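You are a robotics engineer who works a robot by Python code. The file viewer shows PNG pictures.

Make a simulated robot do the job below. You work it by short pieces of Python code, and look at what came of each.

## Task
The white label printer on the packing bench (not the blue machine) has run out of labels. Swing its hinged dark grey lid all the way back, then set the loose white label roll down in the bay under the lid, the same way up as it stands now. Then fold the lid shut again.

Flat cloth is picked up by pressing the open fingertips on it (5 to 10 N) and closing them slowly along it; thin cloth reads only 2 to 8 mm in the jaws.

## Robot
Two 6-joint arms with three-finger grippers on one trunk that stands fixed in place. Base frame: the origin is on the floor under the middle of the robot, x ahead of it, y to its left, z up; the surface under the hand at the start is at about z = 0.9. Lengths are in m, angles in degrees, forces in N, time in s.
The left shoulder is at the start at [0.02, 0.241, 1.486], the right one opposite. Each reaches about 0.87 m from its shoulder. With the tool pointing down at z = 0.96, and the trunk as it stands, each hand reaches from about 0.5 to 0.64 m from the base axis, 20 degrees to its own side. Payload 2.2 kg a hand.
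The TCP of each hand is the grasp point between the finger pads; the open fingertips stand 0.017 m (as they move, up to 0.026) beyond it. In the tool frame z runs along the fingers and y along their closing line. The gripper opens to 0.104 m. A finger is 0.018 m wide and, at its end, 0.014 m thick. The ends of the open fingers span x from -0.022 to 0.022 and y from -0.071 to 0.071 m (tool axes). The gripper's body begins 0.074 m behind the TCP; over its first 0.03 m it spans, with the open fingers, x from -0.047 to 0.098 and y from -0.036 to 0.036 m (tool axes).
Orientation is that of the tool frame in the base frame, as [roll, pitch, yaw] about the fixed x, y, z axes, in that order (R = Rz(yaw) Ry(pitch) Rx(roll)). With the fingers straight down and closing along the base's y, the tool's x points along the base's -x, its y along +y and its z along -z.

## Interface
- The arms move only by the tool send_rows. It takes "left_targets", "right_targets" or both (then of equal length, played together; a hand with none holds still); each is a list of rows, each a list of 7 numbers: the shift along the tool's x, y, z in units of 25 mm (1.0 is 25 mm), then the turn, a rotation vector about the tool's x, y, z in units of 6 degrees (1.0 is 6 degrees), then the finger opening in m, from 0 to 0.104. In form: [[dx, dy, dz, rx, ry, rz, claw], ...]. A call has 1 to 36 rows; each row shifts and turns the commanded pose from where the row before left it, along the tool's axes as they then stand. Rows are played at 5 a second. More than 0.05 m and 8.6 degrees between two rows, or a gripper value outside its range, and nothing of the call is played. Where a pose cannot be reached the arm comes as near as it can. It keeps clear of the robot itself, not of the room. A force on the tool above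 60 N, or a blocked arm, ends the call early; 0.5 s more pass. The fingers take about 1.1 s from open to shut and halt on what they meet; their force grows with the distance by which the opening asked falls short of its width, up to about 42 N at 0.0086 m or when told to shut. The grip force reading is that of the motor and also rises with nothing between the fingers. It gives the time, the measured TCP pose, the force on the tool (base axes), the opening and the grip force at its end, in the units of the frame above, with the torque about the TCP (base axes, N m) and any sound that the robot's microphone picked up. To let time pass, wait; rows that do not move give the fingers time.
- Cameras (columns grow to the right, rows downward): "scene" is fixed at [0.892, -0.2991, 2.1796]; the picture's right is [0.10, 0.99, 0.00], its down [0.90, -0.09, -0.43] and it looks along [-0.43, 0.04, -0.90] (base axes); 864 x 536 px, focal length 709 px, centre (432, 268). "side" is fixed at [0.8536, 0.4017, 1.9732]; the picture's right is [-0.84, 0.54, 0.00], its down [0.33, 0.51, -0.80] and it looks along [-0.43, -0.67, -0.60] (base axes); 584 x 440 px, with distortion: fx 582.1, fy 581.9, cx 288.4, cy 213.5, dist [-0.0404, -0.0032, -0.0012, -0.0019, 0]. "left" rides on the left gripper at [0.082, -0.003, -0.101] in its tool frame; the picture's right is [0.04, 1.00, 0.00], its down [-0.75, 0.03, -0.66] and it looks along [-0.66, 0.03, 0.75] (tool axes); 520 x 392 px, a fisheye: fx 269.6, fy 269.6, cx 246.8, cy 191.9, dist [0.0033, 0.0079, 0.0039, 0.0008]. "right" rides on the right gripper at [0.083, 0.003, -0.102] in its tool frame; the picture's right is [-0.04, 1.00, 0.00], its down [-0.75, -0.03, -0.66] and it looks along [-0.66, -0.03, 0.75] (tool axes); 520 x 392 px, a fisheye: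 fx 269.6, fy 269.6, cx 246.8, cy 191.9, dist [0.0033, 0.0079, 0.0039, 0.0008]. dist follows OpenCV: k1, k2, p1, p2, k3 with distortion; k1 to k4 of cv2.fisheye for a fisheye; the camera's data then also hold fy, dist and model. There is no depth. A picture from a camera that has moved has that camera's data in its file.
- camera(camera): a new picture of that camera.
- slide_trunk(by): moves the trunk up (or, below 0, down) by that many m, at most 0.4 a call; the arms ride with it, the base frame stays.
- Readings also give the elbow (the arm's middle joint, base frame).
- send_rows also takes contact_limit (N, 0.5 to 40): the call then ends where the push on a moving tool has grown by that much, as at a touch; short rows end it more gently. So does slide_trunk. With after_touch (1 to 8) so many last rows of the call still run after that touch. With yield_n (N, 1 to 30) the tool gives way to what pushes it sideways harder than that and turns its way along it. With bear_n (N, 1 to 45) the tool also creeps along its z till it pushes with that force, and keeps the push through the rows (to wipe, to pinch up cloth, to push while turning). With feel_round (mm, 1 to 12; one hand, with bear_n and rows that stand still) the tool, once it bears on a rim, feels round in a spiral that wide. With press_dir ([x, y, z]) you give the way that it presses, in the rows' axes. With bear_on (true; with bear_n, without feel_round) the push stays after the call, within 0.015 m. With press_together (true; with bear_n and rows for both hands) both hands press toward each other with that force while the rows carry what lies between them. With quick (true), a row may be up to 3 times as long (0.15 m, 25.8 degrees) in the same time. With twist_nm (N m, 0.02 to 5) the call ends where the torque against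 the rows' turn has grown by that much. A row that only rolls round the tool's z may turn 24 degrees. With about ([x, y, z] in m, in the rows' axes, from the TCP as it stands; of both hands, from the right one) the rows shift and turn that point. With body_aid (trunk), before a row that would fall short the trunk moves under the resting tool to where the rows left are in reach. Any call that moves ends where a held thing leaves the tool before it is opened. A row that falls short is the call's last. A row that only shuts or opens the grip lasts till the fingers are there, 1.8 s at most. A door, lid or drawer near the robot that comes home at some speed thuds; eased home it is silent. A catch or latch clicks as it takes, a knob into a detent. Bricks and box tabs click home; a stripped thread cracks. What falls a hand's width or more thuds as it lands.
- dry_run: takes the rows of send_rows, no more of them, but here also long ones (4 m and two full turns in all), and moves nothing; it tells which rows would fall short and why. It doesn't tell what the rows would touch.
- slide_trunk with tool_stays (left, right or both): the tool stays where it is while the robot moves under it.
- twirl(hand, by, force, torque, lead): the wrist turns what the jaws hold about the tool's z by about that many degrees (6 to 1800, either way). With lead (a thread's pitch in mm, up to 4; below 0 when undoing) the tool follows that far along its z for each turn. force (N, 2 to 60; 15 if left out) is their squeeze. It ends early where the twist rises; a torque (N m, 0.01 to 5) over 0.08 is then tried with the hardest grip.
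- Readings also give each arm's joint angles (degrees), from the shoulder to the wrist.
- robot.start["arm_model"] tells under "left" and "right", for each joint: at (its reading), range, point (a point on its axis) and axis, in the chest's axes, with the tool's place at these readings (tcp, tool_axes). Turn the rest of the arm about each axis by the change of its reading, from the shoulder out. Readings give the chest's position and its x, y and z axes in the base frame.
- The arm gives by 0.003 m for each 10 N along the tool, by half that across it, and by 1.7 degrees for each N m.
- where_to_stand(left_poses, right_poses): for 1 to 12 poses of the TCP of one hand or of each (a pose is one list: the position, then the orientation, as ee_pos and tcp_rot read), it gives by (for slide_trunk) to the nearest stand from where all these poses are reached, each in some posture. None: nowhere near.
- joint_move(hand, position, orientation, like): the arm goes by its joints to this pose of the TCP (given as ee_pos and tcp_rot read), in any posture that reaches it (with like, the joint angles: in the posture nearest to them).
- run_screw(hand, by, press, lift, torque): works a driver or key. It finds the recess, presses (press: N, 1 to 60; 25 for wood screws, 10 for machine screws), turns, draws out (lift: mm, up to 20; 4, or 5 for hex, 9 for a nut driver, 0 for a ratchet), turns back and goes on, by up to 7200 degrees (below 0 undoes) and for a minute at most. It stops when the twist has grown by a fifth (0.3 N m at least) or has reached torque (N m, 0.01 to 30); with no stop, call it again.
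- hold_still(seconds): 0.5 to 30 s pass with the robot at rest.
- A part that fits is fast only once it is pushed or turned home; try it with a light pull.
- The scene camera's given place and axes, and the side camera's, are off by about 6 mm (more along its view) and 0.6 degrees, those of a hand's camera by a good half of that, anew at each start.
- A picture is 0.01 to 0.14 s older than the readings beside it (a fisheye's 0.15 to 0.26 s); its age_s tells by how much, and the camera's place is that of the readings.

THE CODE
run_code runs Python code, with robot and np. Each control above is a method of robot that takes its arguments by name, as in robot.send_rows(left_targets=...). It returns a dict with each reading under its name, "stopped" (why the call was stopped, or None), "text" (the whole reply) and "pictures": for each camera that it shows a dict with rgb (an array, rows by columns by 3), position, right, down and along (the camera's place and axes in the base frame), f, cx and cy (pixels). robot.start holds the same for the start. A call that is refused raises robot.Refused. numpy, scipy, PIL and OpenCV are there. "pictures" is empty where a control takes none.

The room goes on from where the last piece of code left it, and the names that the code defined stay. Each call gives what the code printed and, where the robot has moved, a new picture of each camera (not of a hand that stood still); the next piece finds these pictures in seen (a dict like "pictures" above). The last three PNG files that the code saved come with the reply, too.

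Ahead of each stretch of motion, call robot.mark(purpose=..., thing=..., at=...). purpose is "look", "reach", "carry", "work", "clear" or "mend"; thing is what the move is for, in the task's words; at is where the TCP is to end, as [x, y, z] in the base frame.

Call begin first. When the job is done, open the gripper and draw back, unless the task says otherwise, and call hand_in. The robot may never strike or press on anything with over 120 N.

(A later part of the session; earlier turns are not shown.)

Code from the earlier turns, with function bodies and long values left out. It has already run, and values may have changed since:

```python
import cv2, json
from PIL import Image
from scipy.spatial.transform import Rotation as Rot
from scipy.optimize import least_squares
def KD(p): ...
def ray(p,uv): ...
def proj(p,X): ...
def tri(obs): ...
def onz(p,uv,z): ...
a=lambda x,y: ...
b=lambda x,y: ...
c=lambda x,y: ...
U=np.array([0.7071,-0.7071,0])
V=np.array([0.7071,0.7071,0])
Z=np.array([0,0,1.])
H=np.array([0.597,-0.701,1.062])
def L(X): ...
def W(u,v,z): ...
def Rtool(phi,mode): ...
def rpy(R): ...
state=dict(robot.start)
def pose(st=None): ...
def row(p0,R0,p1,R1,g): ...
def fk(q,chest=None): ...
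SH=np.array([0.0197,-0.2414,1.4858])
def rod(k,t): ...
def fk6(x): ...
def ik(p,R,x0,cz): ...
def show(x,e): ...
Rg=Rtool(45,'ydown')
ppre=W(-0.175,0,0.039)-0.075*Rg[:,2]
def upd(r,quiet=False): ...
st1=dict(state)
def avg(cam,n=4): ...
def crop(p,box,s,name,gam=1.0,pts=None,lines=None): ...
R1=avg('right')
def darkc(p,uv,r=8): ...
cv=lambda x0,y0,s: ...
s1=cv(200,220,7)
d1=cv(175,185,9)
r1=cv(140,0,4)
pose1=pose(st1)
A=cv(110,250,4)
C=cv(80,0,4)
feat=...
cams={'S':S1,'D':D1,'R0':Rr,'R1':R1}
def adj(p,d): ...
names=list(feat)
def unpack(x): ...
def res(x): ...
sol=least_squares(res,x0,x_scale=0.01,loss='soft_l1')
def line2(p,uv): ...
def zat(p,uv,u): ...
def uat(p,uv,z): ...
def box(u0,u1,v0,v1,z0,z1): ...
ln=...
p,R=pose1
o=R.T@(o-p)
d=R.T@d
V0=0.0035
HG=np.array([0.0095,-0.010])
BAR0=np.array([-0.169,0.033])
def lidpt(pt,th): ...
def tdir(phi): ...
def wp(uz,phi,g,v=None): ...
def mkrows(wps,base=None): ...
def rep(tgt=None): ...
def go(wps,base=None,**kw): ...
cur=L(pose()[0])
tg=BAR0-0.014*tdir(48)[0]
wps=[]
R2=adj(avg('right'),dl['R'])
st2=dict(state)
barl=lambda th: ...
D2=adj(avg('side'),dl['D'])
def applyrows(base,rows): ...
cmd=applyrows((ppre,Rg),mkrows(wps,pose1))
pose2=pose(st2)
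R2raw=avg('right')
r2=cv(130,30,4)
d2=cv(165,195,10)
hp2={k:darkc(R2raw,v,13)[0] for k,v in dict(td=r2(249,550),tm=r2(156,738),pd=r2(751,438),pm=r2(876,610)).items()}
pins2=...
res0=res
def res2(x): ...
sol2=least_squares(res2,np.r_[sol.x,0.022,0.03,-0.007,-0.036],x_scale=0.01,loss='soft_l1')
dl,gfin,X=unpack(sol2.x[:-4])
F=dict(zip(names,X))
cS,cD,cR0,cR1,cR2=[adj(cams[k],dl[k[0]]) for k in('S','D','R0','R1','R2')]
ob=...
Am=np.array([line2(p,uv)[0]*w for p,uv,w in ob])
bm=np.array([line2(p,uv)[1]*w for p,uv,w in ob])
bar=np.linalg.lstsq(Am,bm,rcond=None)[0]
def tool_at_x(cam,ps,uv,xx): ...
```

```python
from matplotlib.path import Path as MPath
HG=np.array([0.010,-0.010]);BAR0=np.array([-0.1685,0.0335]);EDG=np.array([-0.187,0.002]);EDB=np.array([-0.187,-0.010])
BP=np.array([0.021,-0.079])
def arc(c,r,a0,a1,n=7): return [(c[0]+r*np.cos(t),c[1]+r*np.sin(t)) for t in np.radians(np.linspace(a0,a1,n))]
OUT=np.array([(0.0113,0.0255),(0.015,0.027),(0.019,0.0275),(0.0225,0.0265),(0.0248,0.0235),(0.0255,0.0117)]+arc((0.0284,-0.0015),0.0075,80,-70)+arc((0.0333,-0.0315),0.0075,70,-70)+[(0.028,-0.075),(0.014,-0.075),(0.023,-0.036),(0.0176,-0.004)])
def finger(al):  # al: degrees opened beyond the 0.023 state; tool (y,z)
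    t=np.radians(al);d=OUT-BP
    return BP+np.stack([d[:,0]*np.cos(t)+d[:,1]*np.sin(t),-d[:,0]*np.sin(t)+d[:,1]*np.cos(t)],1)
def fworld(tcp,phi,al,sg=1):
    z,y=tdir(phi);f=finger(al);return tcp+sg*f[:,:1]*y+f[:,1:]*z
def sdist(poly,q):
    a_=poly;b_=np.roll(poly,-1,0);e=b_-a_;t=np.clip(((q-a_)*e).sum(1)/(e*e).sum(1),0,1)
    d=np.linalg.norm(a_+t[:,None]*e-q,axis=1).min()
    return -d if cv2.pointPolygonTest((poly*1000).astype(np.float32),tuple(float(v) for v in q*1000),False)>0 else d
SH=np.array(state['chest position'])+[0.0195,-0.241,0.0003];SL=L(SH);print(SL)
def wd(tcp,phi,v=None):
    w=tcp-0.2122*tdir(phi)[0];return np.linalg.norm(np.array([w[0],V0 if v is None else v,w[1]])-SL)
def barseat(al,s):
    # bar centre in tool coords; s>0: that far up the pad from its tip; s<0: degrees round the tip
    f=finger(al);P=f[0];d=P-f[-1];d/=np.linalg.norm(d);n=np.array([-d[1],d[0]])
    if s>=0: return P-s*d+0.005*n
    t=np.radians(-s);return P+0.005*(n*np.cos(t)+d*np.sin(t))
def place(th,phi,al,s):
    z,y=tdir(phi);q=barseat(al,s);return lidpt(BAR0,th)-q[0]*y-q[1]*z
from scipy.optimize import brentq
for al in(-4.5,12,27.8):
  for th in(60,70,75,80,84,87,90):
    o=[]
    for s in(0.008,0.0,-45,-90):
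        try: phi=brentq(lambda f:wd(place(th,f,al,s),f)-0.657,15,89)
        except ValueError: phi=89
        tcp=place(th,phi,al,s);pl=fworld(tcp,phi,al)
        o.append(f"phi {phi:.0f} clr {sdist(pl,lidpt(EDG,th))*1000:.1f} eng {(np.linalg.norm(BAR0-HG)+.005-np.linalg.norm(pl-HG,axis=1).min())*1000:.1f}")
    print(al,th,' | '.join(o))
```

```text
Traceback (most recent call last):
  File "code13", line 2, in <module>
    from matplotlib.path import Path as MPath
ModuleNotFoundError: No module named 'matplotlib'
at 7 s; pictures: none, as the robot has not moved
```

```python
HG=np.array([0.010,-0.010]);BAR0=np.array([-0.1685,0.0335]);EDG=np.array([-0.187,0.002]);EDB=np.array([-0.187,-0.010])
BP=np.array([0.021,-0.079])
def arc(c,r,a0,a1,n=7): return [(c[0]+r*np.cos(t),c[1]+r*np.sin(t)) for t in np.radians(np.linspace(a0,a1,n))]
OUT=np.array([(0.0113,0.0255),(0.015,0.027),(0.019,0.0275),(0.0225,0.0265),(0.0248,0.0235),(0.0255,0.0117)]+arc((0.0284,-0.0015),0.0075,80,-70)+arc((0.0333,-0.0315),0.0075,70,-70)+[(0.028,-0.075),(0.014,-0.075),(0.023,-0.036),(0.0176,-0.004)])
def finger(al):  # al: degrees opened beyond the 0.023 state; tool (y,z)
    t=np.radians(al);d=OUT-BP
    return BP+np.stack([d[:,0]*np.cos(t)+d[:,1]*np.sin(t),-d[:,0]*np.sin(t)+d[:,1]*np.cos(t)],1)
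def fworld(tcp,phi,al,sg=1):
    z,y=tdir(phi);f=finger(al);return tcp+sg*f[:,:1]*y+f[:,1:]*z
def sdist(poly,q):
    a_=poly;b_=np.roll(poly,-1,0);e=b_-a_;t=np.clip(((q-a_)*e).sum(1)/(e*e).sum(1),0,1)
    d=np.linalg.norm(a_+t[:,None]*e-q,axis=1).min()
    return -d if cv2.pointPolygonTest((poly*1000).astype(np.float32),tuple(float(v) for v in q*1000),False)>0 else d
SH=np.array(state['chest position'])+[0.0195,-0.241,0.0003];SL=L(SH);print(SL)
def wd(tcp,phi,v=None):
    w=tcp-0.2122*tdir(phi)[0];return np.linalg.norm(np.array([w[0],V0 if v is None else v,w[1]])-SL)
def barseat(al,s):
    f=finger(al);P=f[0];d=P-f[-1];d/=np.linalg.norm(d);n=np.array([-d[1],d[0]])
    if s>=0: return P-s*d+0.005*n
    t=np.radians(-s);return P+0.005*(n*np.cos(t)+d*np.sin(t))
def place(th,phi,al,s):
    z,y=tdir(phi);q=barseat(al,s);return lidpt(BAR0,th)-q[0]*y-q[1]*z
from scipy.optimize import brentq
for al in(-4.5,12,27.8):
  for th in(60,70,75,80,84,87,90):
    o=[]
    for s in(0.008,0.0,-45,-90):
        try: phi=brentq(lambda f:wd(place(th,f,al,s),f)-0.657,15,89)
        except ValueError: phi=89
        tcp=place(th,phi,al,s);pl=fworld(tcp,phi,al)
        o.append(f"phi {phi:.0f} clr {sdist(pl,lidpt(EDG,th))*1000:.1f} eng {(np.linalg.norm(BAR0-HG)+.005-np.linalg.norm(pl-HG,axis=1).min())*1000:.1f}")
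    print(al,th,' | '.join(o))
```

```text
[-0.7329 -0.082   0.4223]
-4.5 60 phi 80 clr 9.6 eng 15.2 | phi 81 clr 14.1 eng 7.1 | phi 81 clr 17.4 eng 3.4 | phi 80 clr 20.6 eng 1.6
-4.5 70 phi 71 clr 3.0 eng 18.4 | phi 73 clr 3.6 eng 11.0 | phi 73 clr 6.8 eng 7.1 | phi 72 clr 10.2 eng 4.4
-4.5 75 phi 67 clr 1.8 eng 20.0 | phi 68 clr -1.7 eng 13.1 | phi 69 clr 1.1 eng 9.2 | phi 68 clr 4.6 eng 6.2
-4.5 80 phi 62 clr -1.8 eng 21.3 | phi 64 clr -4.7 eng 15.3 | phi 64 clr -4.8 eng 11.6 | phi 64 clr -1.3 eng 8.2
-4.5 84 phi 58 clr -6.5 eng 22.1 | phi 60 clr -5.8 eng 16.9 | phi 61 clr -7.3 eng 13.4 | phi 61 clr -6.1 eng 9.8
-4.5 87 phi 55 clr -2.8 eng 22.4 | phi 57 clr -3.8 eng 18.0 | phi 58 clr -5.4 eng 14.7 | phi 58 clr -7.7 eng 11.0
-4.5 90 phi 52 clr 1.1 eng 22.7 | phi 54 clr -0.0 eng 19.0 | phi 55 clr -1.8 eng 15.9 | phi 55 clr -5.1 eng 12.2
12 60 phi 73 clr 14.4 eng 13.6 | phi 74 clr 17.8 eng 5.5 | phi 73 clr 18.8 eng 2.0 | phi 73 clr 22.1 eng 0.7
12 70 phi 65 clr 6.3 eng 16.8 | phi 66 clr 9.4 eng 8.9 | phi 66 clr 12.5 eng 5.1 | phi 65 clr 15.9 eng 2.9
12 75 phi 61 clr 3.2 eng 18.3 | phi 62 clr 3.9 eng 10.8 | phi 62 clr 7.0 eng 7.0 | phi 61 clr 10.5 eng 4.3
12 80 phi 56 clr 1.8 eng 19.9 | phi 57 clr -1.4 eng 12.9 | phi 58 clr 1.3 eng 9.1 | phi 57 clr 4.8 eng 6.1
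12 84 phi 52 clr -0.4 eng 21.1 | phi 54 clr -4.7 eng 14.8 | phi 54 clr -3.5 eng 11.0 | phi 54 clr 0.0 eng 7.8
12 87 phi 49 clr -3.9 eng 21.7 | phi 51 clr -4.7 eng 16.1 | phi 51 clr -7.1 eng 12.5 | phi 51 clr -3.6 eng 9.0
12 90 phi 46 clr -5.4 eng 22.2 | phi 48 clr -6.2 eng 17.3 | phi 49 clr -7.6 eng 13.8 | phi 48 clr -7.2 eng 10.2
27.8 60 phi 66 clr 18.6 eng 12.1 | phi 67 clr 18.4 eng 4.2 | phi 66 clr 20.1 eng 1.0 | phi 66 clr 23.6 eng 0.2
27.8 70 phi 58 clr 10.0 eng 15.1 | phi 59 clr 14.4 eng 7.0 | phi 59 clr 17.5 eng 3.3 | phi 58 clr 20.6 eng 1.6
27.8 75 phi 54 clr 6.2 eng 16.9 | phi 55 clr 9.2 eng 9.0 | phi 55 clr 12.3 eng 5.2 | phi 54 clr 15.6 eng 3.0
27.8 80 phi 49 clr 3.1 eng 18.4 | phi 50 clr 3.6 eng 10.9 | phi 50 clr 6.7 eng 7.1 | phi 50 clr 10.1 eng 4.4
27.8 84 phi 46 clr 1.9 eng 19.7 | phi 47 clr -0.8 eng 12.6 | phi 47 clr 2.0 eng 8.8 | phi 46 clr 5.4 eng 5.9
27.8 87 phi 43 clr 1.4 eng 20.6 | phi 44 clr -3.8 eng 14.1 | phi 44 clr -1.6 eng 10.3 | phi 44 clr 1.8 eng 7.2
27.8 90 phi 39 clr -2.2 eng 21.4 | phi 41 clr -4.7 eng 15.5 | phi 41 clr -5.4 eng 11.8 | phi 41 clr -1.9 eng 8.4
at 7 s; pictures: none, as the robot has not moved
```

```python
def go(wps,**kw):
    global cmd
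    rows=mkrows(wps,cmd)
    r=robot.send_rows(right_targets=rows,**kw);upd(r);rep(wps[-1])
    cmd=pose() if r['stopped'] else (wps[-1][0],wps[-1][1])
    return r
r=go([(cmd[0],cmd[1],0.003)])
```

```text
t: 7.8
right_ee_pos: [0.4727, -0.5735, 1.108]
right_tcp_rot: [-137.8, -0.2, -134.9]
right_force: [-1.3, 0.1, -0.2]
right_mean force: [-0.17, 0.38, -0.08]
right_ft_torque: [0.01, 0.0, 0.01]
right_opening: 0.0095
right_finger_force: 28.7
right_joint angles: [0.8, 45.9, 0.0, 99.6, 12.5, -71.7, -34.7]
right_elbow: [0.052, -0.4873, 1.2446]
right joints allow a turn about the tool's z of: [200.0, -130.0]
trunk travel left (down, up): [-0.678, 0.064]
chest position: [0.0011, 0.0004, 1.484]
chest axes: [[1.0, -0.0001, -0.0013], [0.0001, 1.0, 0.0001], [0.0013, -0.0001, 1.0]]
L [-0.178   0.0023  0.046 ] phi 47.8 F(u,v,z) [-0.9899 -0.8485 -0.2   ]
err mm [ 0.5839 -0.8767  0.7881] deg [ 0.1003 -0.0004 -0.0001]
at 8 s; pictures: scene, right, side
```

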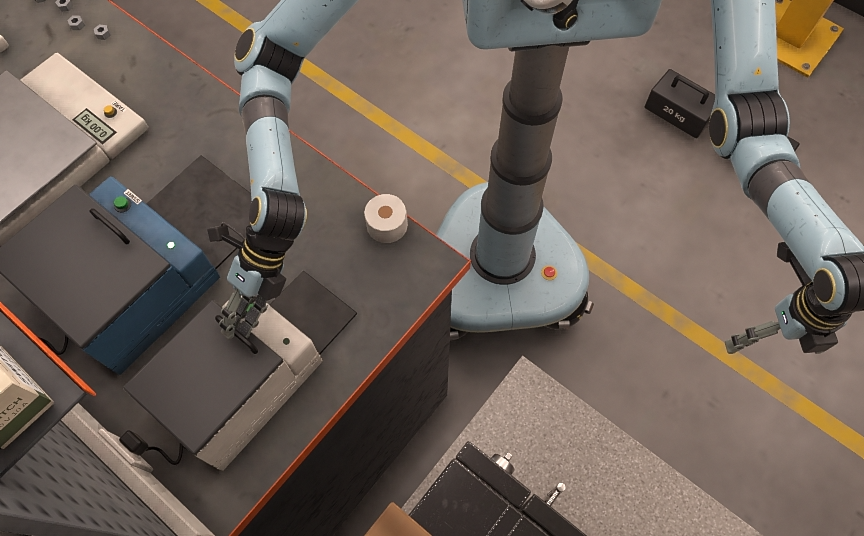

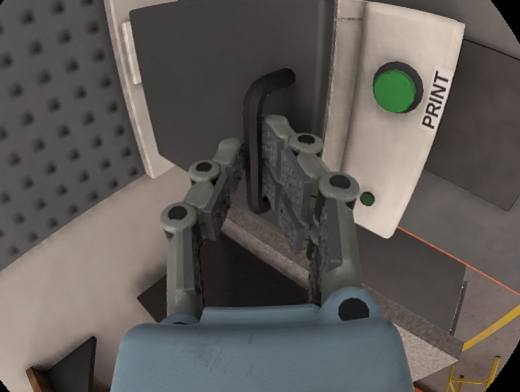

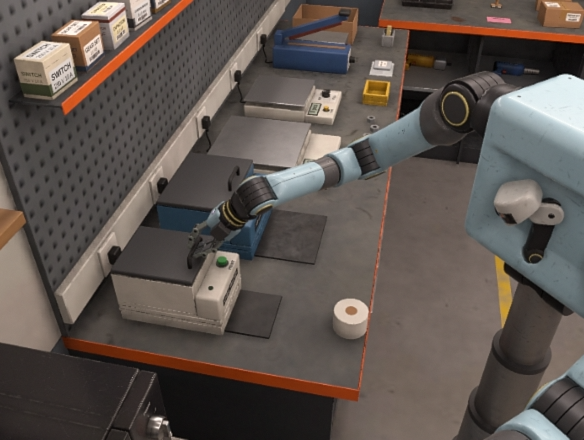

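```python
robot.mark(purpose="work",thing="swing the printer's dark grey lid all the way back",at=[float(v) for v in W(0.09,V0,0.22)])
c0=L(cmd[0]);z_,y_=tdir(48);d=BAR0-c0[[0,2]];qb=np.array([d@y_,d@z_]);print(qb)
def hold(th,phi,q): z,y=tdir(phi);return lidpt(BAR0,th)-q[0]*y-q[1]*z
wps=[wp(hold(th,48+th*14/36,qb),48+th*14/36,0.0065,c0[1]) for th in [1,3,6,9,12,15,18,21,24,27,30,33,36]]
print(robot.dry_run(right_targets=mkrows(wps,cmd))['text'])
r=go(wps,contact_limit=20)
def lidl(th):
    o=[]
    cs=[lidpt(p,th) for p in([0.010,-0.010],[0.010,0.002],EDG,EDB,[0.010,-0.010])]
    for v in(-0.0795,0.0865): o.append([W(c_[0],v,c_[1]) for c_ in cs])
    for c_ in cs[:4]: o.append([W(c_[0],-0.0795,c_[1]),W(c_[0],0.0865,c_[1])])
    return o+barl(th)
R3=adj(avg('right'),dl['R']);D3=adj(avg('side'),dl['D']);S3=adj(avg('scene'),dl['S']);st3=dict(state)
crop(R3,(60,0,460,330),3,'a.png',0.7,lines=lidl(36))
crop(D3,(90,150,260,340),6,'b.png',0.7,lines=lidl(36))
crop(S3,(100,270,330,480),5,'c.png',0.7,lines=lidl(36))
```

```text
[0.0003 0.0155]
every row is in reach
t: 13.2
right_ee_pos: [0.5153, -0.6161, 1.2086]
right_tcp_rot: [-152.0, 0.1, -135.0]
right_force: [-4.5, 1.7, 3.6]
right_ft_torque: [0.06, -0.02, 0.02]
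right_opening: 0.0084
right_finger_force: 24.8
right_joint angles: [26.2, 48.9, 0.0, 84.3, 29.2, -90.2, -53.2]
right_elbow: [0.1442, -0.5006, 1.2939]
right joints allow a turn about the tool's z of: [220.0, -110.0]
trunk travel left (down, up): [-0.678, 0.064]
chest position: [-0.0005, 0.0008, 1.4834]
chest axes: [[1.0, 0.0, -0.0007], [0.0, 1.0, -0.0004], [0.0007, 0.0004, 1.0]]
L [-0.1178  0.0023  0.1466] phi 62.0 F(u,v,z) [-4.384  -1.9799  3.6   ]
err mm [-1.9669 -0.8766  2.673 ] deg [-0.     -0.0883  0.0469]
at 13 s; pictures: scene, right, side, a.png, b.png, c.png
```

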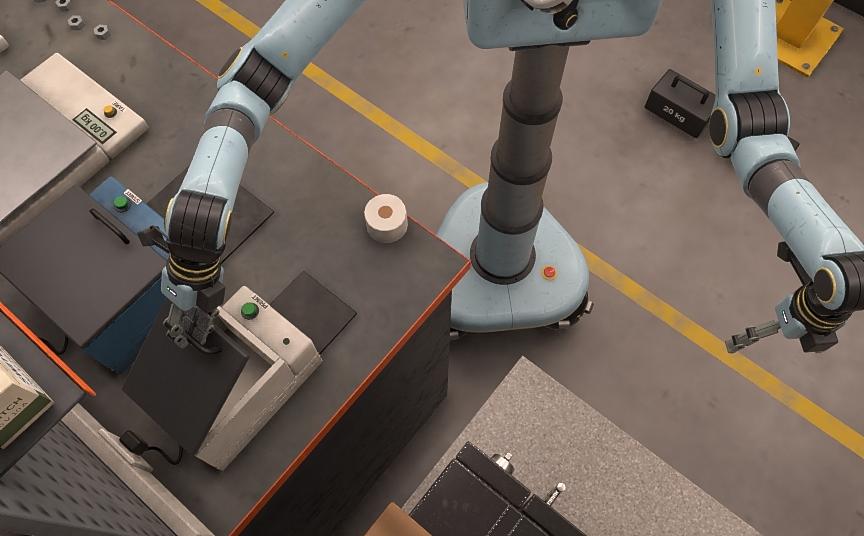

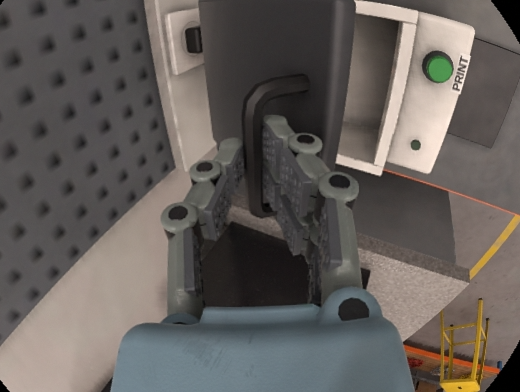

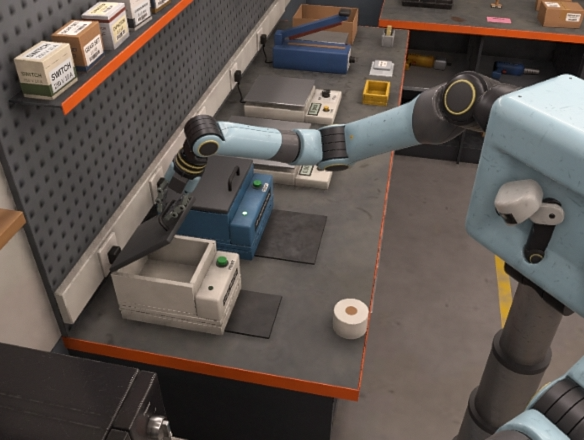

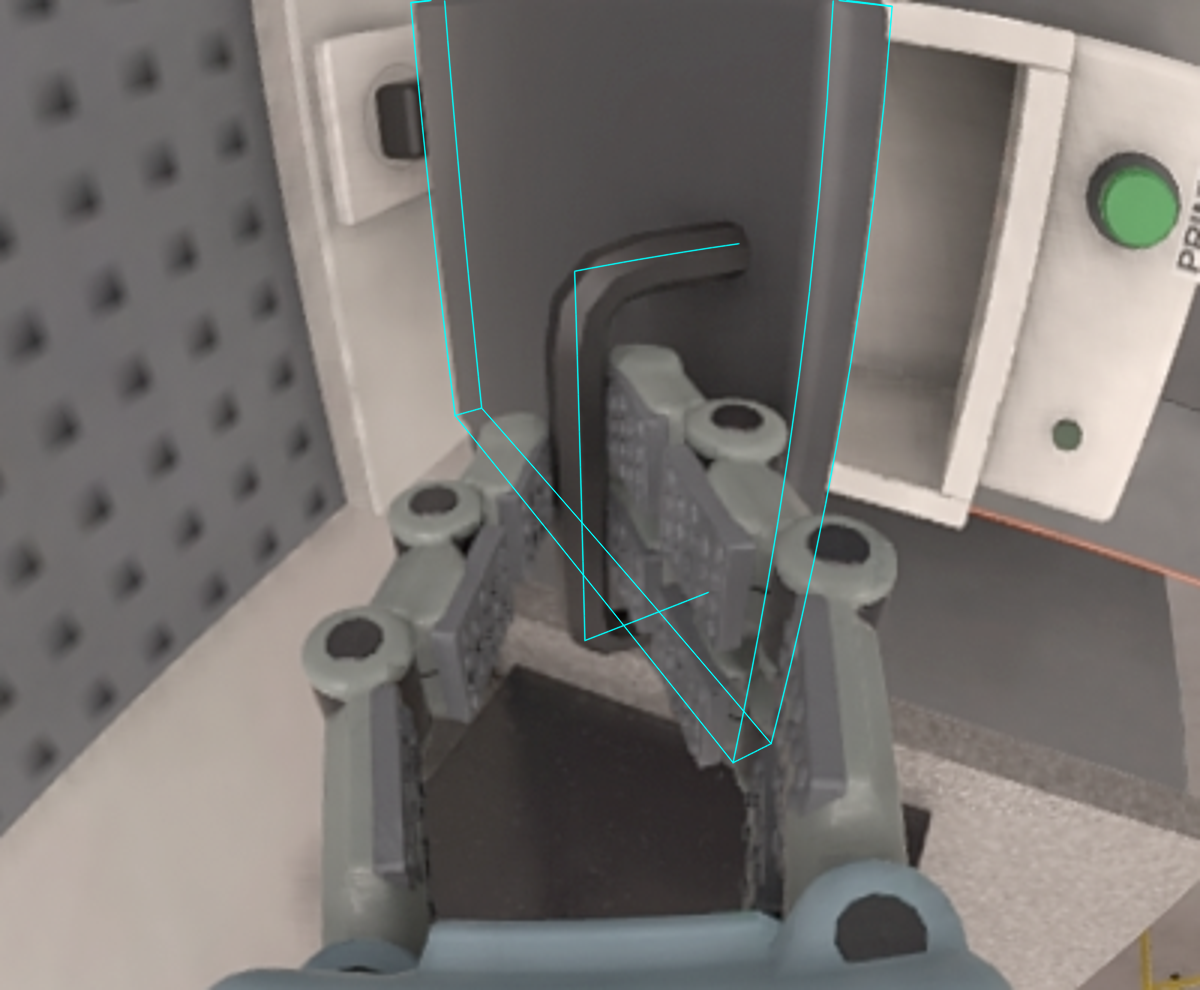

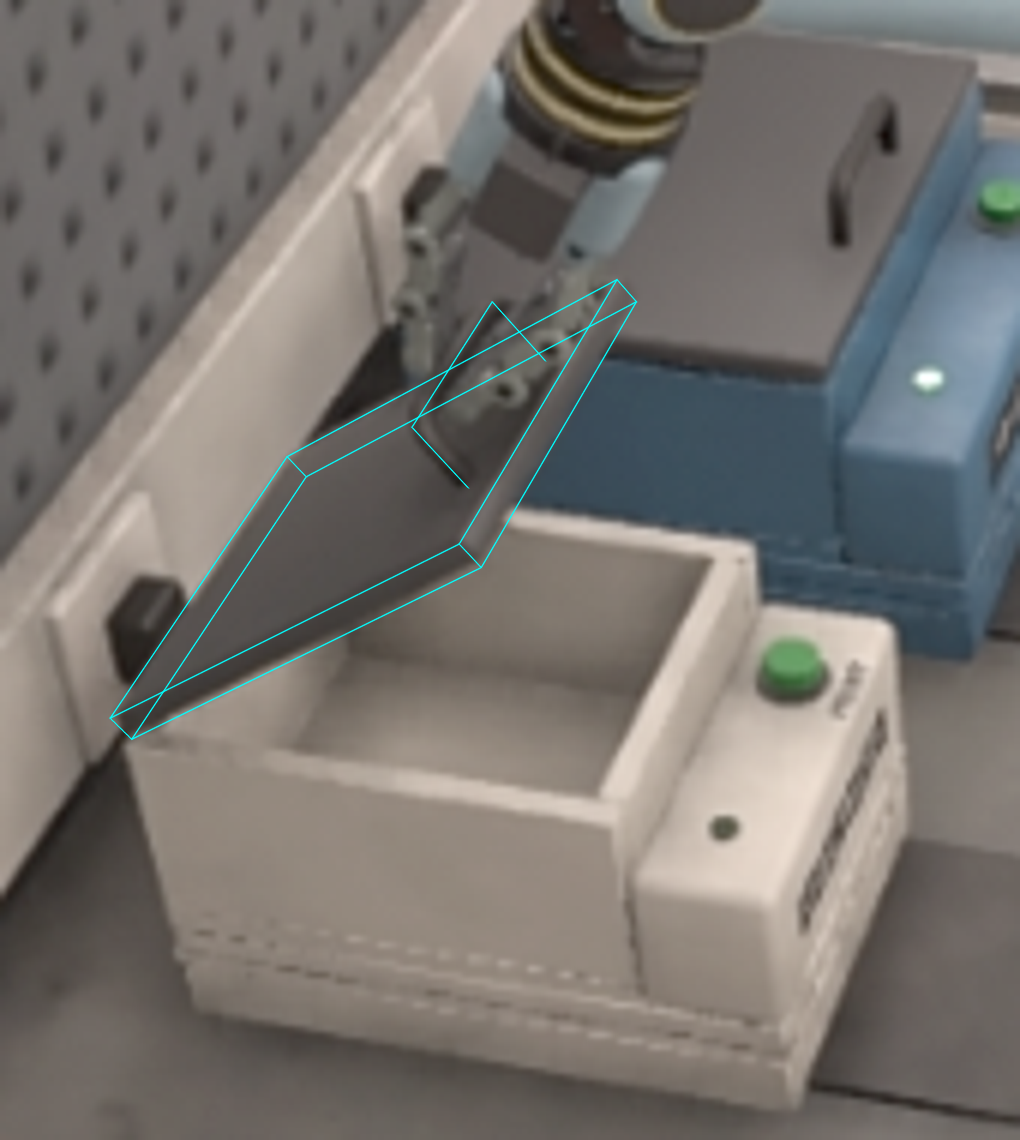

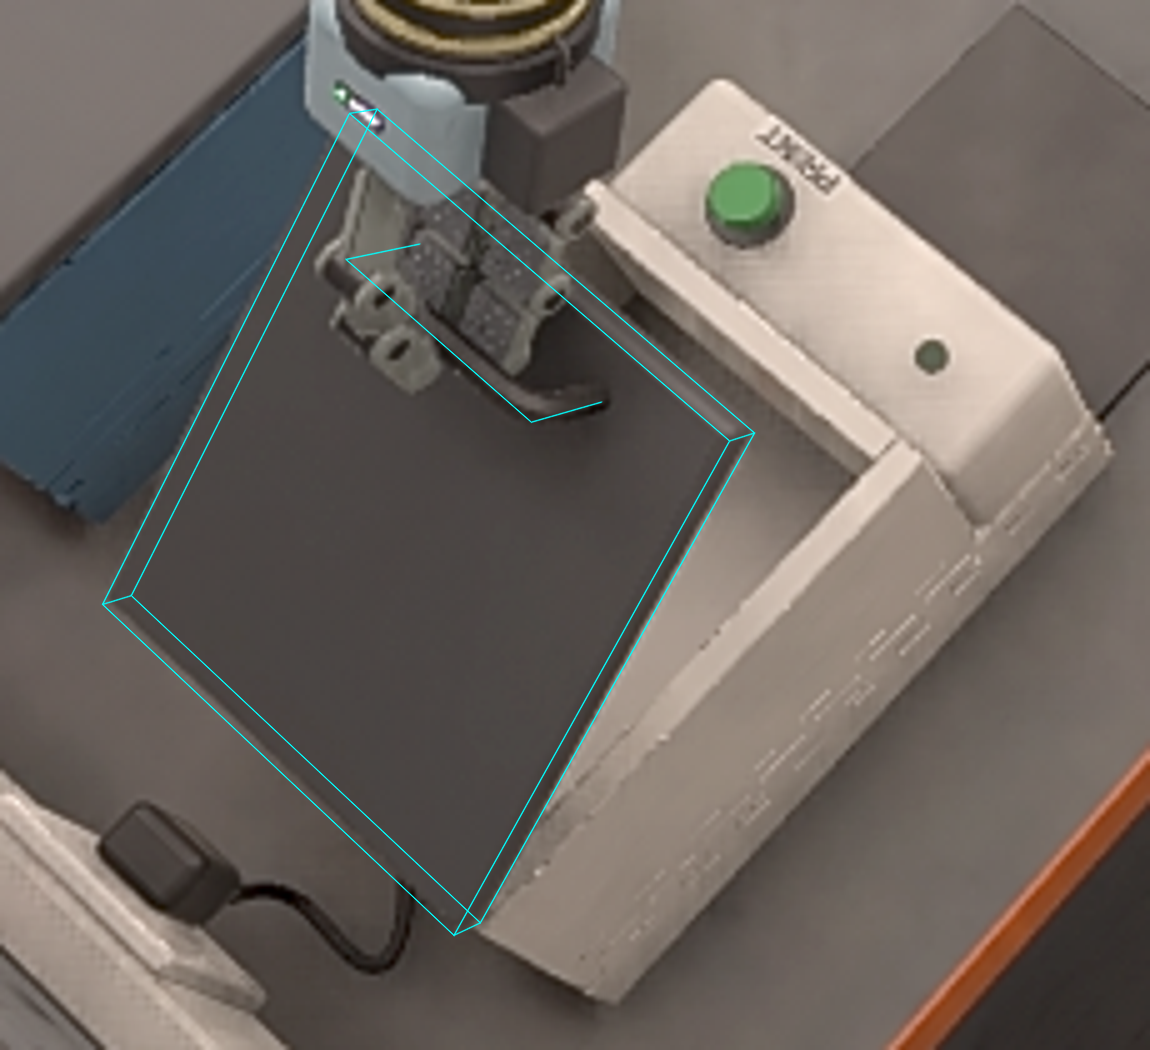

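```python
for n,uv in[('P',r2(573,347)),('padbase',r2(646,432)),('midpad tip',r2(650,460)),('midpad base',r2(733,612))]: print(n,tool_at_x(cR2,pose2,uv,0.021))
HG=np.array([0.010,-0.004])
def fitth(st,q):
    p,R=pose(st);b=L(p+R@np.array([0,q[0],q[1]]))[[0,2]]-HG;b0=BAR0-HG
    return np.degrees(np.arctan2(b[1],-b[0])-np.arctan2(b0[1],-b0[0])),np.linalg.norm(b)-np.linalg.norm(b0)
print(fitth(st3,[0.0012,0.0157]))
al=27.8
for th in(65,70,75,80,84,87,90,92):
    o=[]
    for s in(0.008,0.0,-45,-90):
        phi=brentq(lambda f:wd(place(th,f,al,s),f)-0.657,15,89)
        tcp=place(th,phi,al,s);pl=fworld(tcp,phi,al)
        o.append(f"phi {phi:.0f} clr {sdist(pl,lidpt(EDG,th))*1000:.1f} eng {(np.linalg.norm(BAR0-HG)+.005-np.linalg.norm(pl-HG,axis=1).min())*1000:.1f}")
    print(al,th,' | '.join(o))
def fingl(st,al,xx=0.021,sg=1):
    p,R=pose(st);f=finger(al);f=np.r_[f,f[:1]]
    return [[p+R@np.array([xx,sg*a_,b_]) for a_,b_ in f]]
th3=fitth(st3,[0.0012,0.0157])[0]
crop(R3,(150,0,400,280),4,'a.png',0.7,lines=lidl(th3)+fingl(st3,-4))
crop(cR1,(320,100,450,260),7,'b.png',0.7,lines=fingl(st1,27.8))
crop(S3,(100,270,330,480),5,'c.png',0.7,lines=lidl(th3))
```

```text
P [0.021  0.0109 0.0255]
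padbase [0.021  0.0171 0.0029]
midpad tip [ 0.021   0.0167 -0.0032]
midpad base [ 0.021   0.0205 -0.0292]
(np.float64(36.39697593481156), np.float64(9.648886063726159e-05))
27.8 65 phi 64 clr 15.1 eng 13.0 | phi 64 clr 18.0 eng 5.0 | phi 64 clr 18.9 eng 1.6 | phi 63 clr 22.3 eng 0.5
27.8 70 phi 60 clr 10.8 eng 14.5 | phi 60 clr 15.2 eng 6.4 | phi 60 clr 17.8 eng 2.8 | phi 59 clr 20.9 eng 1.1
27.8 75 phi 55 clr 6.9 eng 16.2 | phi 56 clr 10.1 eng 8.2 | phi 56 clr 13.2 eng 4.5 | phi 55 clr 16.5 eng 2.4
27.8 80 phi 51 clr 3.5 eng 17.8 | phi 52 clr 4.6 eng 10.2 | phi 52 clr 7.7 eng 6.4 | phi 51 clr 11.1 eng 3.9
27.8 84 phi 47 clr 2.1 eng 19.0 | phi 49 clr 0.2 eng 11.7 | phi 49 clr 3.1 eng 7.9 | phi 48 clr 6.5 eng 5.1
27.8 87 phi 45 clr 2.1 eng 20.1 | phi 46 clr -2.9 eng 13.2 | phi 46 clr -0.5 eng 9.4 | phi 45 clr 2.9 eng 6.4
27.8 90 phi 42 clr -0.9 eng 20.9 | phi 43 clr -4.8 eng 14.6 | phi 43 clr -4.1 eng 10.8 | phi 43 clr -0.7 eng 7.6
27.8 92 phi 39 clr -3.4 eng 21.4 | phi 41 clr -4.6 eng 15.5 | phi 41 clr -6.6 eng 11.8 | phi 41 clr -3.2 eng 8.5
at 13 s; pictures: a.png, b.png, c.png
```

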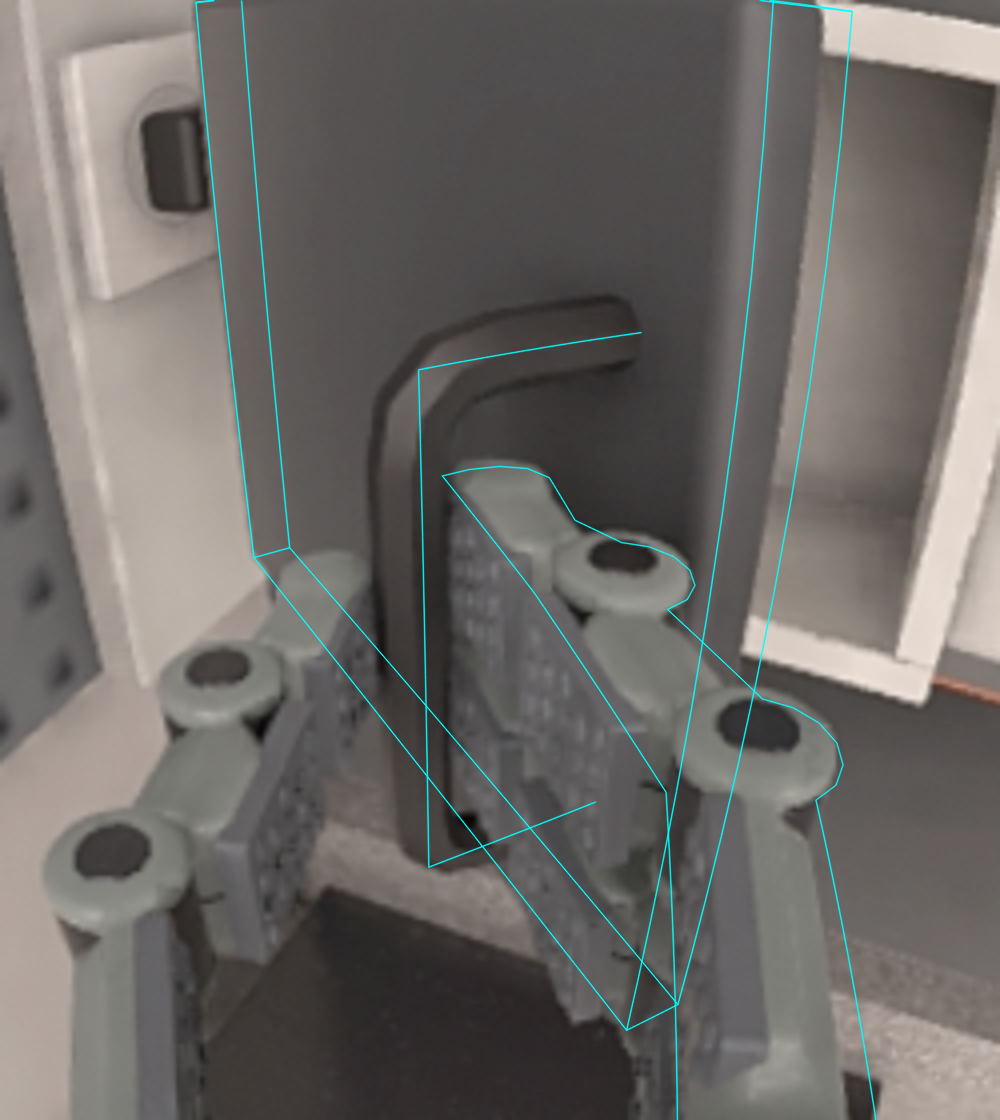

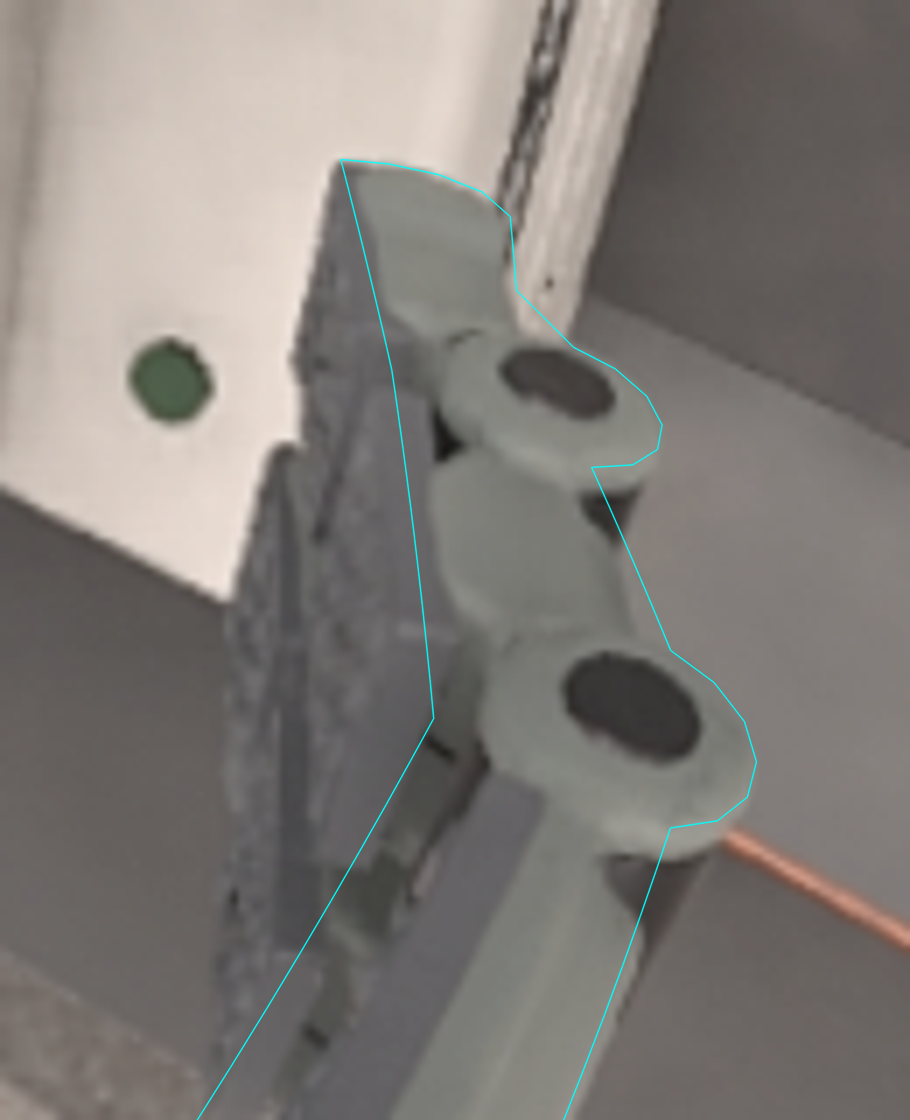

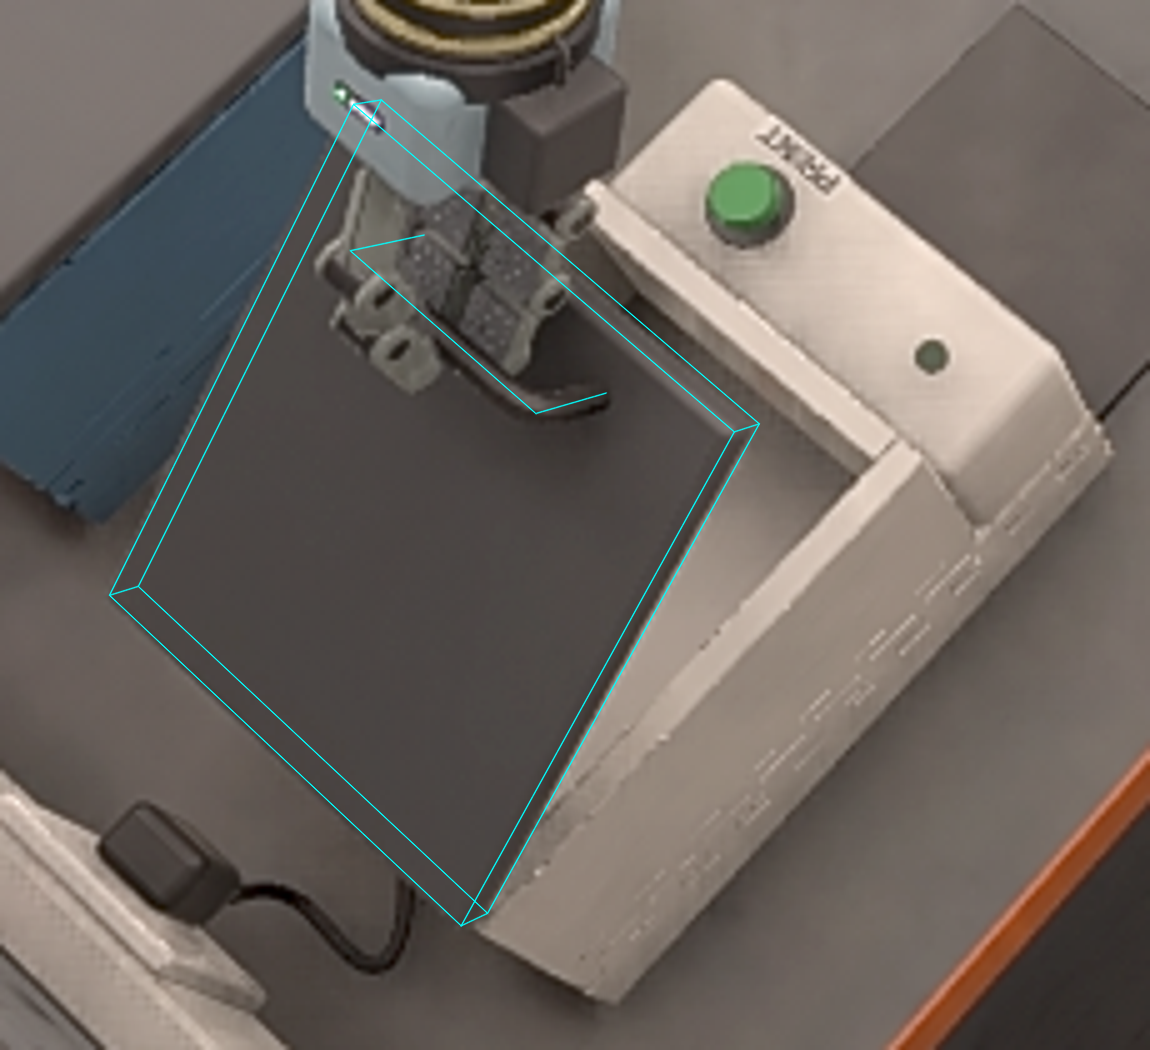

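```python
HG=np.array([0.010,-0.0085])
alg=lambda g:np.interp(g,[0,0.0095,0.023,0.06,0.104],[-3.7,-3.7,0,10.5,27.8])
wps=[]
ths=np.linspace(36,70,12)[1:];gs=[.014,.024,.035,.046,.057,.068,.078,.088,.097,.104,.104]
for th,g in zip(ths,gs):
    phi=np.interp(th,[36,55,70],[62,62,57.5]);s=0.009
    tcp=place(th,phi,alg(g),s);pl=fworld(tcp,phi,alg(g))
    Lq=lambda P:(P-lidpt(EDG,th))@np.array([np.sin(np.radians(th)),np.cos(np.radians(th))])
    print(round(th,1),g,tcp,round(wd(tcp,phi),4),'edge',round(sdist(pl,lidpt(EDG,th)),4),'face',round(Lq(pl[:10]).min(),4))
    wps.append(wp(tcp,phi,g,0.003))
print(L(cmd[0]))
dr=robot.dry_run(right_targets=mkrows(wps,cmd));print(dr['text'])
if dr['every row is in reach']:
    r=go(wps,contact_limit=15)
    R4=adj(avg('right'),dl['R']);D4=adj(avg('side'),dl['D']);S4=adj(avg('scene'),dl['S']);st4=dict(state)
    crop(R4,(270,0,520,280),4,'a.png',0.7,lines=lidl(70))
    crop(D4,(70,130,260,310),6,'b.png',0.7,lines=lidl(70))
    crop(S4,(70,270,300,480),5,'c.png',0.7,lines=lidl(70))
```

```text
39.1 0.014 [-0.1054  0.1519] 0.5412 edge 0.0117 face 0.0113
42.2 0.024 [-0.0937  0.1605] 0.5514 edge 0.0116 face 0.0111
45.3 0.035 [-0.0811  0.1688] 0.5627 edge 0.0116 face 0.0111
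48.4 0.046 [-0.0681  0.1763] 0.5747 edge 0.0116 face 0.0111
51.5 0.057 [-0.0546  0.1832] 0.5872 edge 0.0116 face 0.0112
54.5 0.068 [-0.0395  0.1899] 0.6016 edge 0.012 face 0.0115
57.6 0.078 [-0.0245  0.196 ] 0.6135 edge 0.0121 face 0.0115
60.7 0.088 [-0.0093  0.2014] 0.6253 edge 0.012 face 0.0115
63.8 0.097 [0.0054 0.2059] 0.6368 edge 0.0118 face 0.0113
66.9 0.104 [0.019  0.2095] 0.6472 edge 0.0112 face 0.0108
70.0 0.104 [0.0282 0.2115] 0.6534 edge 0.0095 face 0.0093
[-0.1158  0.0031  0.1439]
every row is in reach
at 13 s; pictures: scene, side
```

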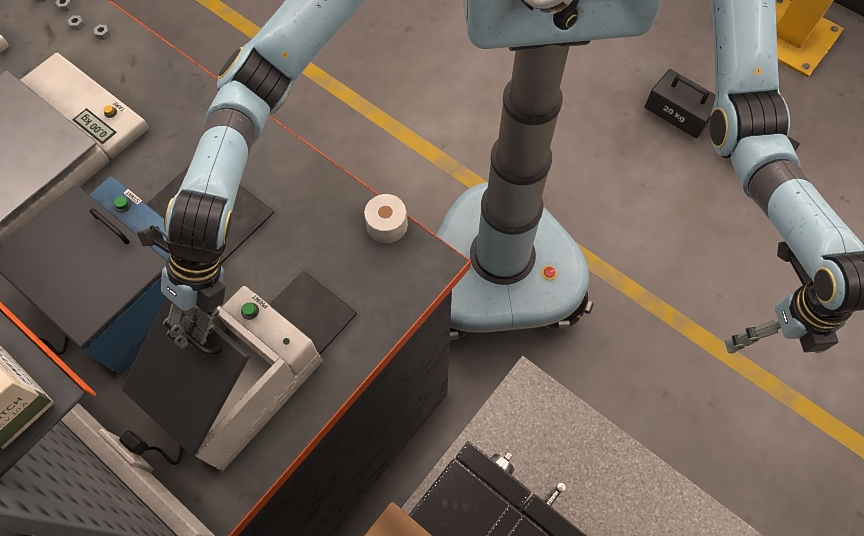

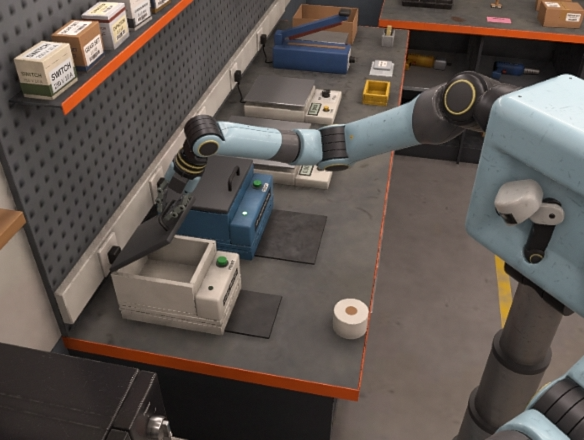

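```python
def rect(cam,u,vs,zs):
    vv,zz=np.meshgrid(vs,zs);X=H+u*U+vv.reshape(-1,1)*V+zz.reshape(-1,1)*Z
    q=proj(cam,X).astype(np.float32).reshape(len(zs),len(vs),2)
    return cv2.remap(cam['rgb'],q[...,0],q[...,1],cv2.INTER_LINEAR),q
vs=np.arange(0.2,-0.3,-0.001);zs=np.arange(0.35,-0.17,-0.001)
def hpf(im): g=im.astype(np.float32).mean(2);return cv2.GaussianBlur(g,(0,0),2)-cv2.GaussianBlur(g,(0,0),8)
for u in np.arange(0.11,0.165,0.003):
    ims=[rect(c_,u,vs,zs) for c_ in(cR2,R3,cD,cR0)]
    m=(ims[0][1][...,0]>3)&(ims[0][1][...,0]<95)&(ims[0][1][...,1]>25)&(ims[0][1][...,1]<160)&(ims[1][1][...,1]>25)&(ims[1][1][...,0]>3)
    g=[hpf(i[0])[m] for i in ims]
    print(round(u,3),np.round(np.corrcoef(g)[[0,0,1,1],[1,2,2,3]],2))
print(L(onz(cD,(66.5,335),0.9)),L(onz(cD,(9.5,100),1.495)))
Image.fromarray(np.concatenate([rect(c_,0.135,vs,zs)[0] for c_ in(R3,cD)],1)).save('a.png')
```

```text
0.11 [0.86 0.63 0.7  0.46]
0.113 [0.8  0.86 0.93 0.46]
0.116 [0.71 0.44 0.53 0.46]
0.119 [ 0.59 -0.03  0.    0.45]
0.122 [ 0.46 -0.14 -0.23  0.44]
0.125 [ 0.33 -0.07 -0.23  0.41]
0.128 [ 0.22 -0.06 -0.15  0.38]
0.131 [ 0.11 -0.13 -0.07  0.35]
0.134 [ 0.03 -0.18 -0.06  0.31]
0.137 [-0.04 -0.09 -0.13  0.26]
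0.14 [-0.09  0.04 -0.17  0.22]
0.143 [-0.14  0.04 -0.12  0.18]
0.146 [-0.16 -0.1  -0.05  0.14]
0.149 [-0.19 -0.23 -0.03  0.11]
0.152 [-0.2  -0.24 -0.07  0.08]
0.155 [-0.21 -0.12 -0.1   0.06]
0.158 [-0.21  0.01 -0.05  0.04]
0.161 [-0.2   0.01  0.05  0.02]
0.164 [-0.19 -0.1   0.11  0.01]
[ 0.1191  0.1688 -0.162 ] [0.1137 0.115  0.433 ]
at 13 s; pictures: a.png
```

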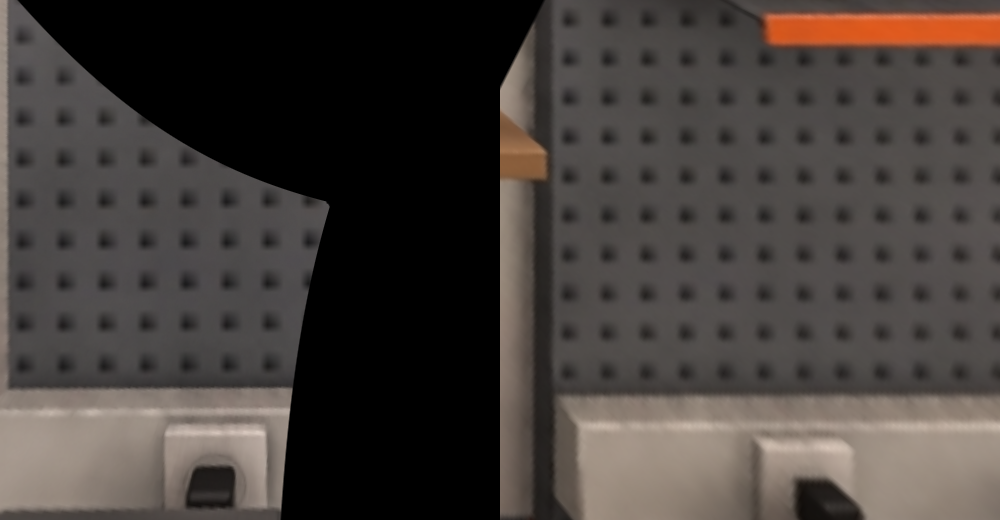

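```python
UW=0.1125
def ok(wps):
    t=robot.dry_run(right_targets=mkrows(wps,cmd))['text'];print(t);return t.strip().startswith('every row is in reach')
wps=[]
ths=np.linspace(36,70,12)[1:];gs=[.014]*6+[.02]*5
for th,g in zip(ths,gs):
    phi=np.interp(th,[36,60,70],[62,68,68.5]);s=np.interp(th,[36,70],[0.009,0.007])
    tcp=place(th,phi,alg(g),s);pl=fworld(tcp,phi,alg(g))
    print(round(th,1),g,tcp,round(wd(tcp,phi),4),'edge',round(sdist(pl,lidpt(EDG,th)),4),'wall',round(UW-fworld(tcp,phi,alg(g),-1)[:,0].max(),4))
    wps.append(wp(tcp,phi,g,0.003))
def look(th,al=None):
    global Rn,Dn,Sn
    Rn=adj(avg('right'),dl['R']);Dn=adj(avg('side'),dl['D']);Sn=adj(avg('scene'),dl['S'])
    crop(Rn,(150,0,450,280),4,'a.png',0.7,lines=lidl(th)+(fingl(state,al) if al is not None else []))
    crop(Dn,(60,120,250,300),6,'b.png',0.7,lines=lidl(th))
    crop(Sn,(60,270,290,480),5,'c.png',0.7,lines=lidl(th))
    return Rn,Dn,Sn,dict(state)
if ok(wps):
    r=go(wps,contact_limit=15)
    R4,D4,S4,st4=look(70,alg(0.02))
```

```text
39.1 0.014 [-0.1053  0.1521] 0.5435 edge 0.0122 wall 0.1886
42.2 0.014 [-0.0972  0.1581] 0.5529 edge 0.0112 wall 0.1804
45.3 0.014 [-0.0888  0.1637] 0.5627 edge 0.0102 wall 0.1718
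48.4 0.014 [-0.0802  0.1688] 0.5731 edge 0.0092 wall 0.163
51.5 0.014 [-0.0712  0.1734] 0.5838 edge 0.0083 wall 0.154
54.5 0.014 [-0.0621  0.1776] 0.595 edge 0.0074 wall 0.1447
57.6 0.02 [-0.0504  0.1827] 0.6087 edge 0.0072 wall 0.1308
60.7 0.02 [-0.0408  0.1859] 0.6199 edge 0.0062 wall 0.1211
63.8 0.02 [-0.0313  0.1885] 0.6297 edge 0.0049 wall 0.1116
66.9 0.02 [-0.0217  0.1906] 0.6396 edge 0.0037 wall 0.1019
70.0 0.02 [-0.0119  0.1922] 0.6497 edge 0.0029 wall 0.0922
every row is in reach
t: 18.2
right_ee_pos: [0.5898, -0.6895, 1.253]
right_tcp_rot: [-158.4, 0.2, -134.9]
right_force: [-0.7, 0.8, 0.2]
right_ft_torque: [0.01, 0.0, 0.01]
right_opening: 0.0199
right_finger_force: 0.3
right_joint angles: [65.1, 39.5, 0.0, 35.1, 11.7, -83.6, -77.9]
right_elbow: [0.2743, -0.4585, 1.4012]
right joints allow a turn about the tool's z of: [250.0, -90.0]
trunk travel left (down, up): [-0.678, 0.064]
chest position: [0.001, -0.0003, 1.485]
chest axes: [[1.0, 0.0, -0.0016], [0.0, 1.0, 0.0002], [0.0016, -0.0002, 1.0]]
L [-0.0132  0.003   0.191 ] phi 68.4 F(u,v,z) [-1.0606  0.0707  0.2   ]
err mm [-1.2939  0.0406 -1.1778] deg [ 0.0998 -0.2228 -0.0195]
at 18 s; pictures: scene, right, side, a.png, b.png, c.png
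```

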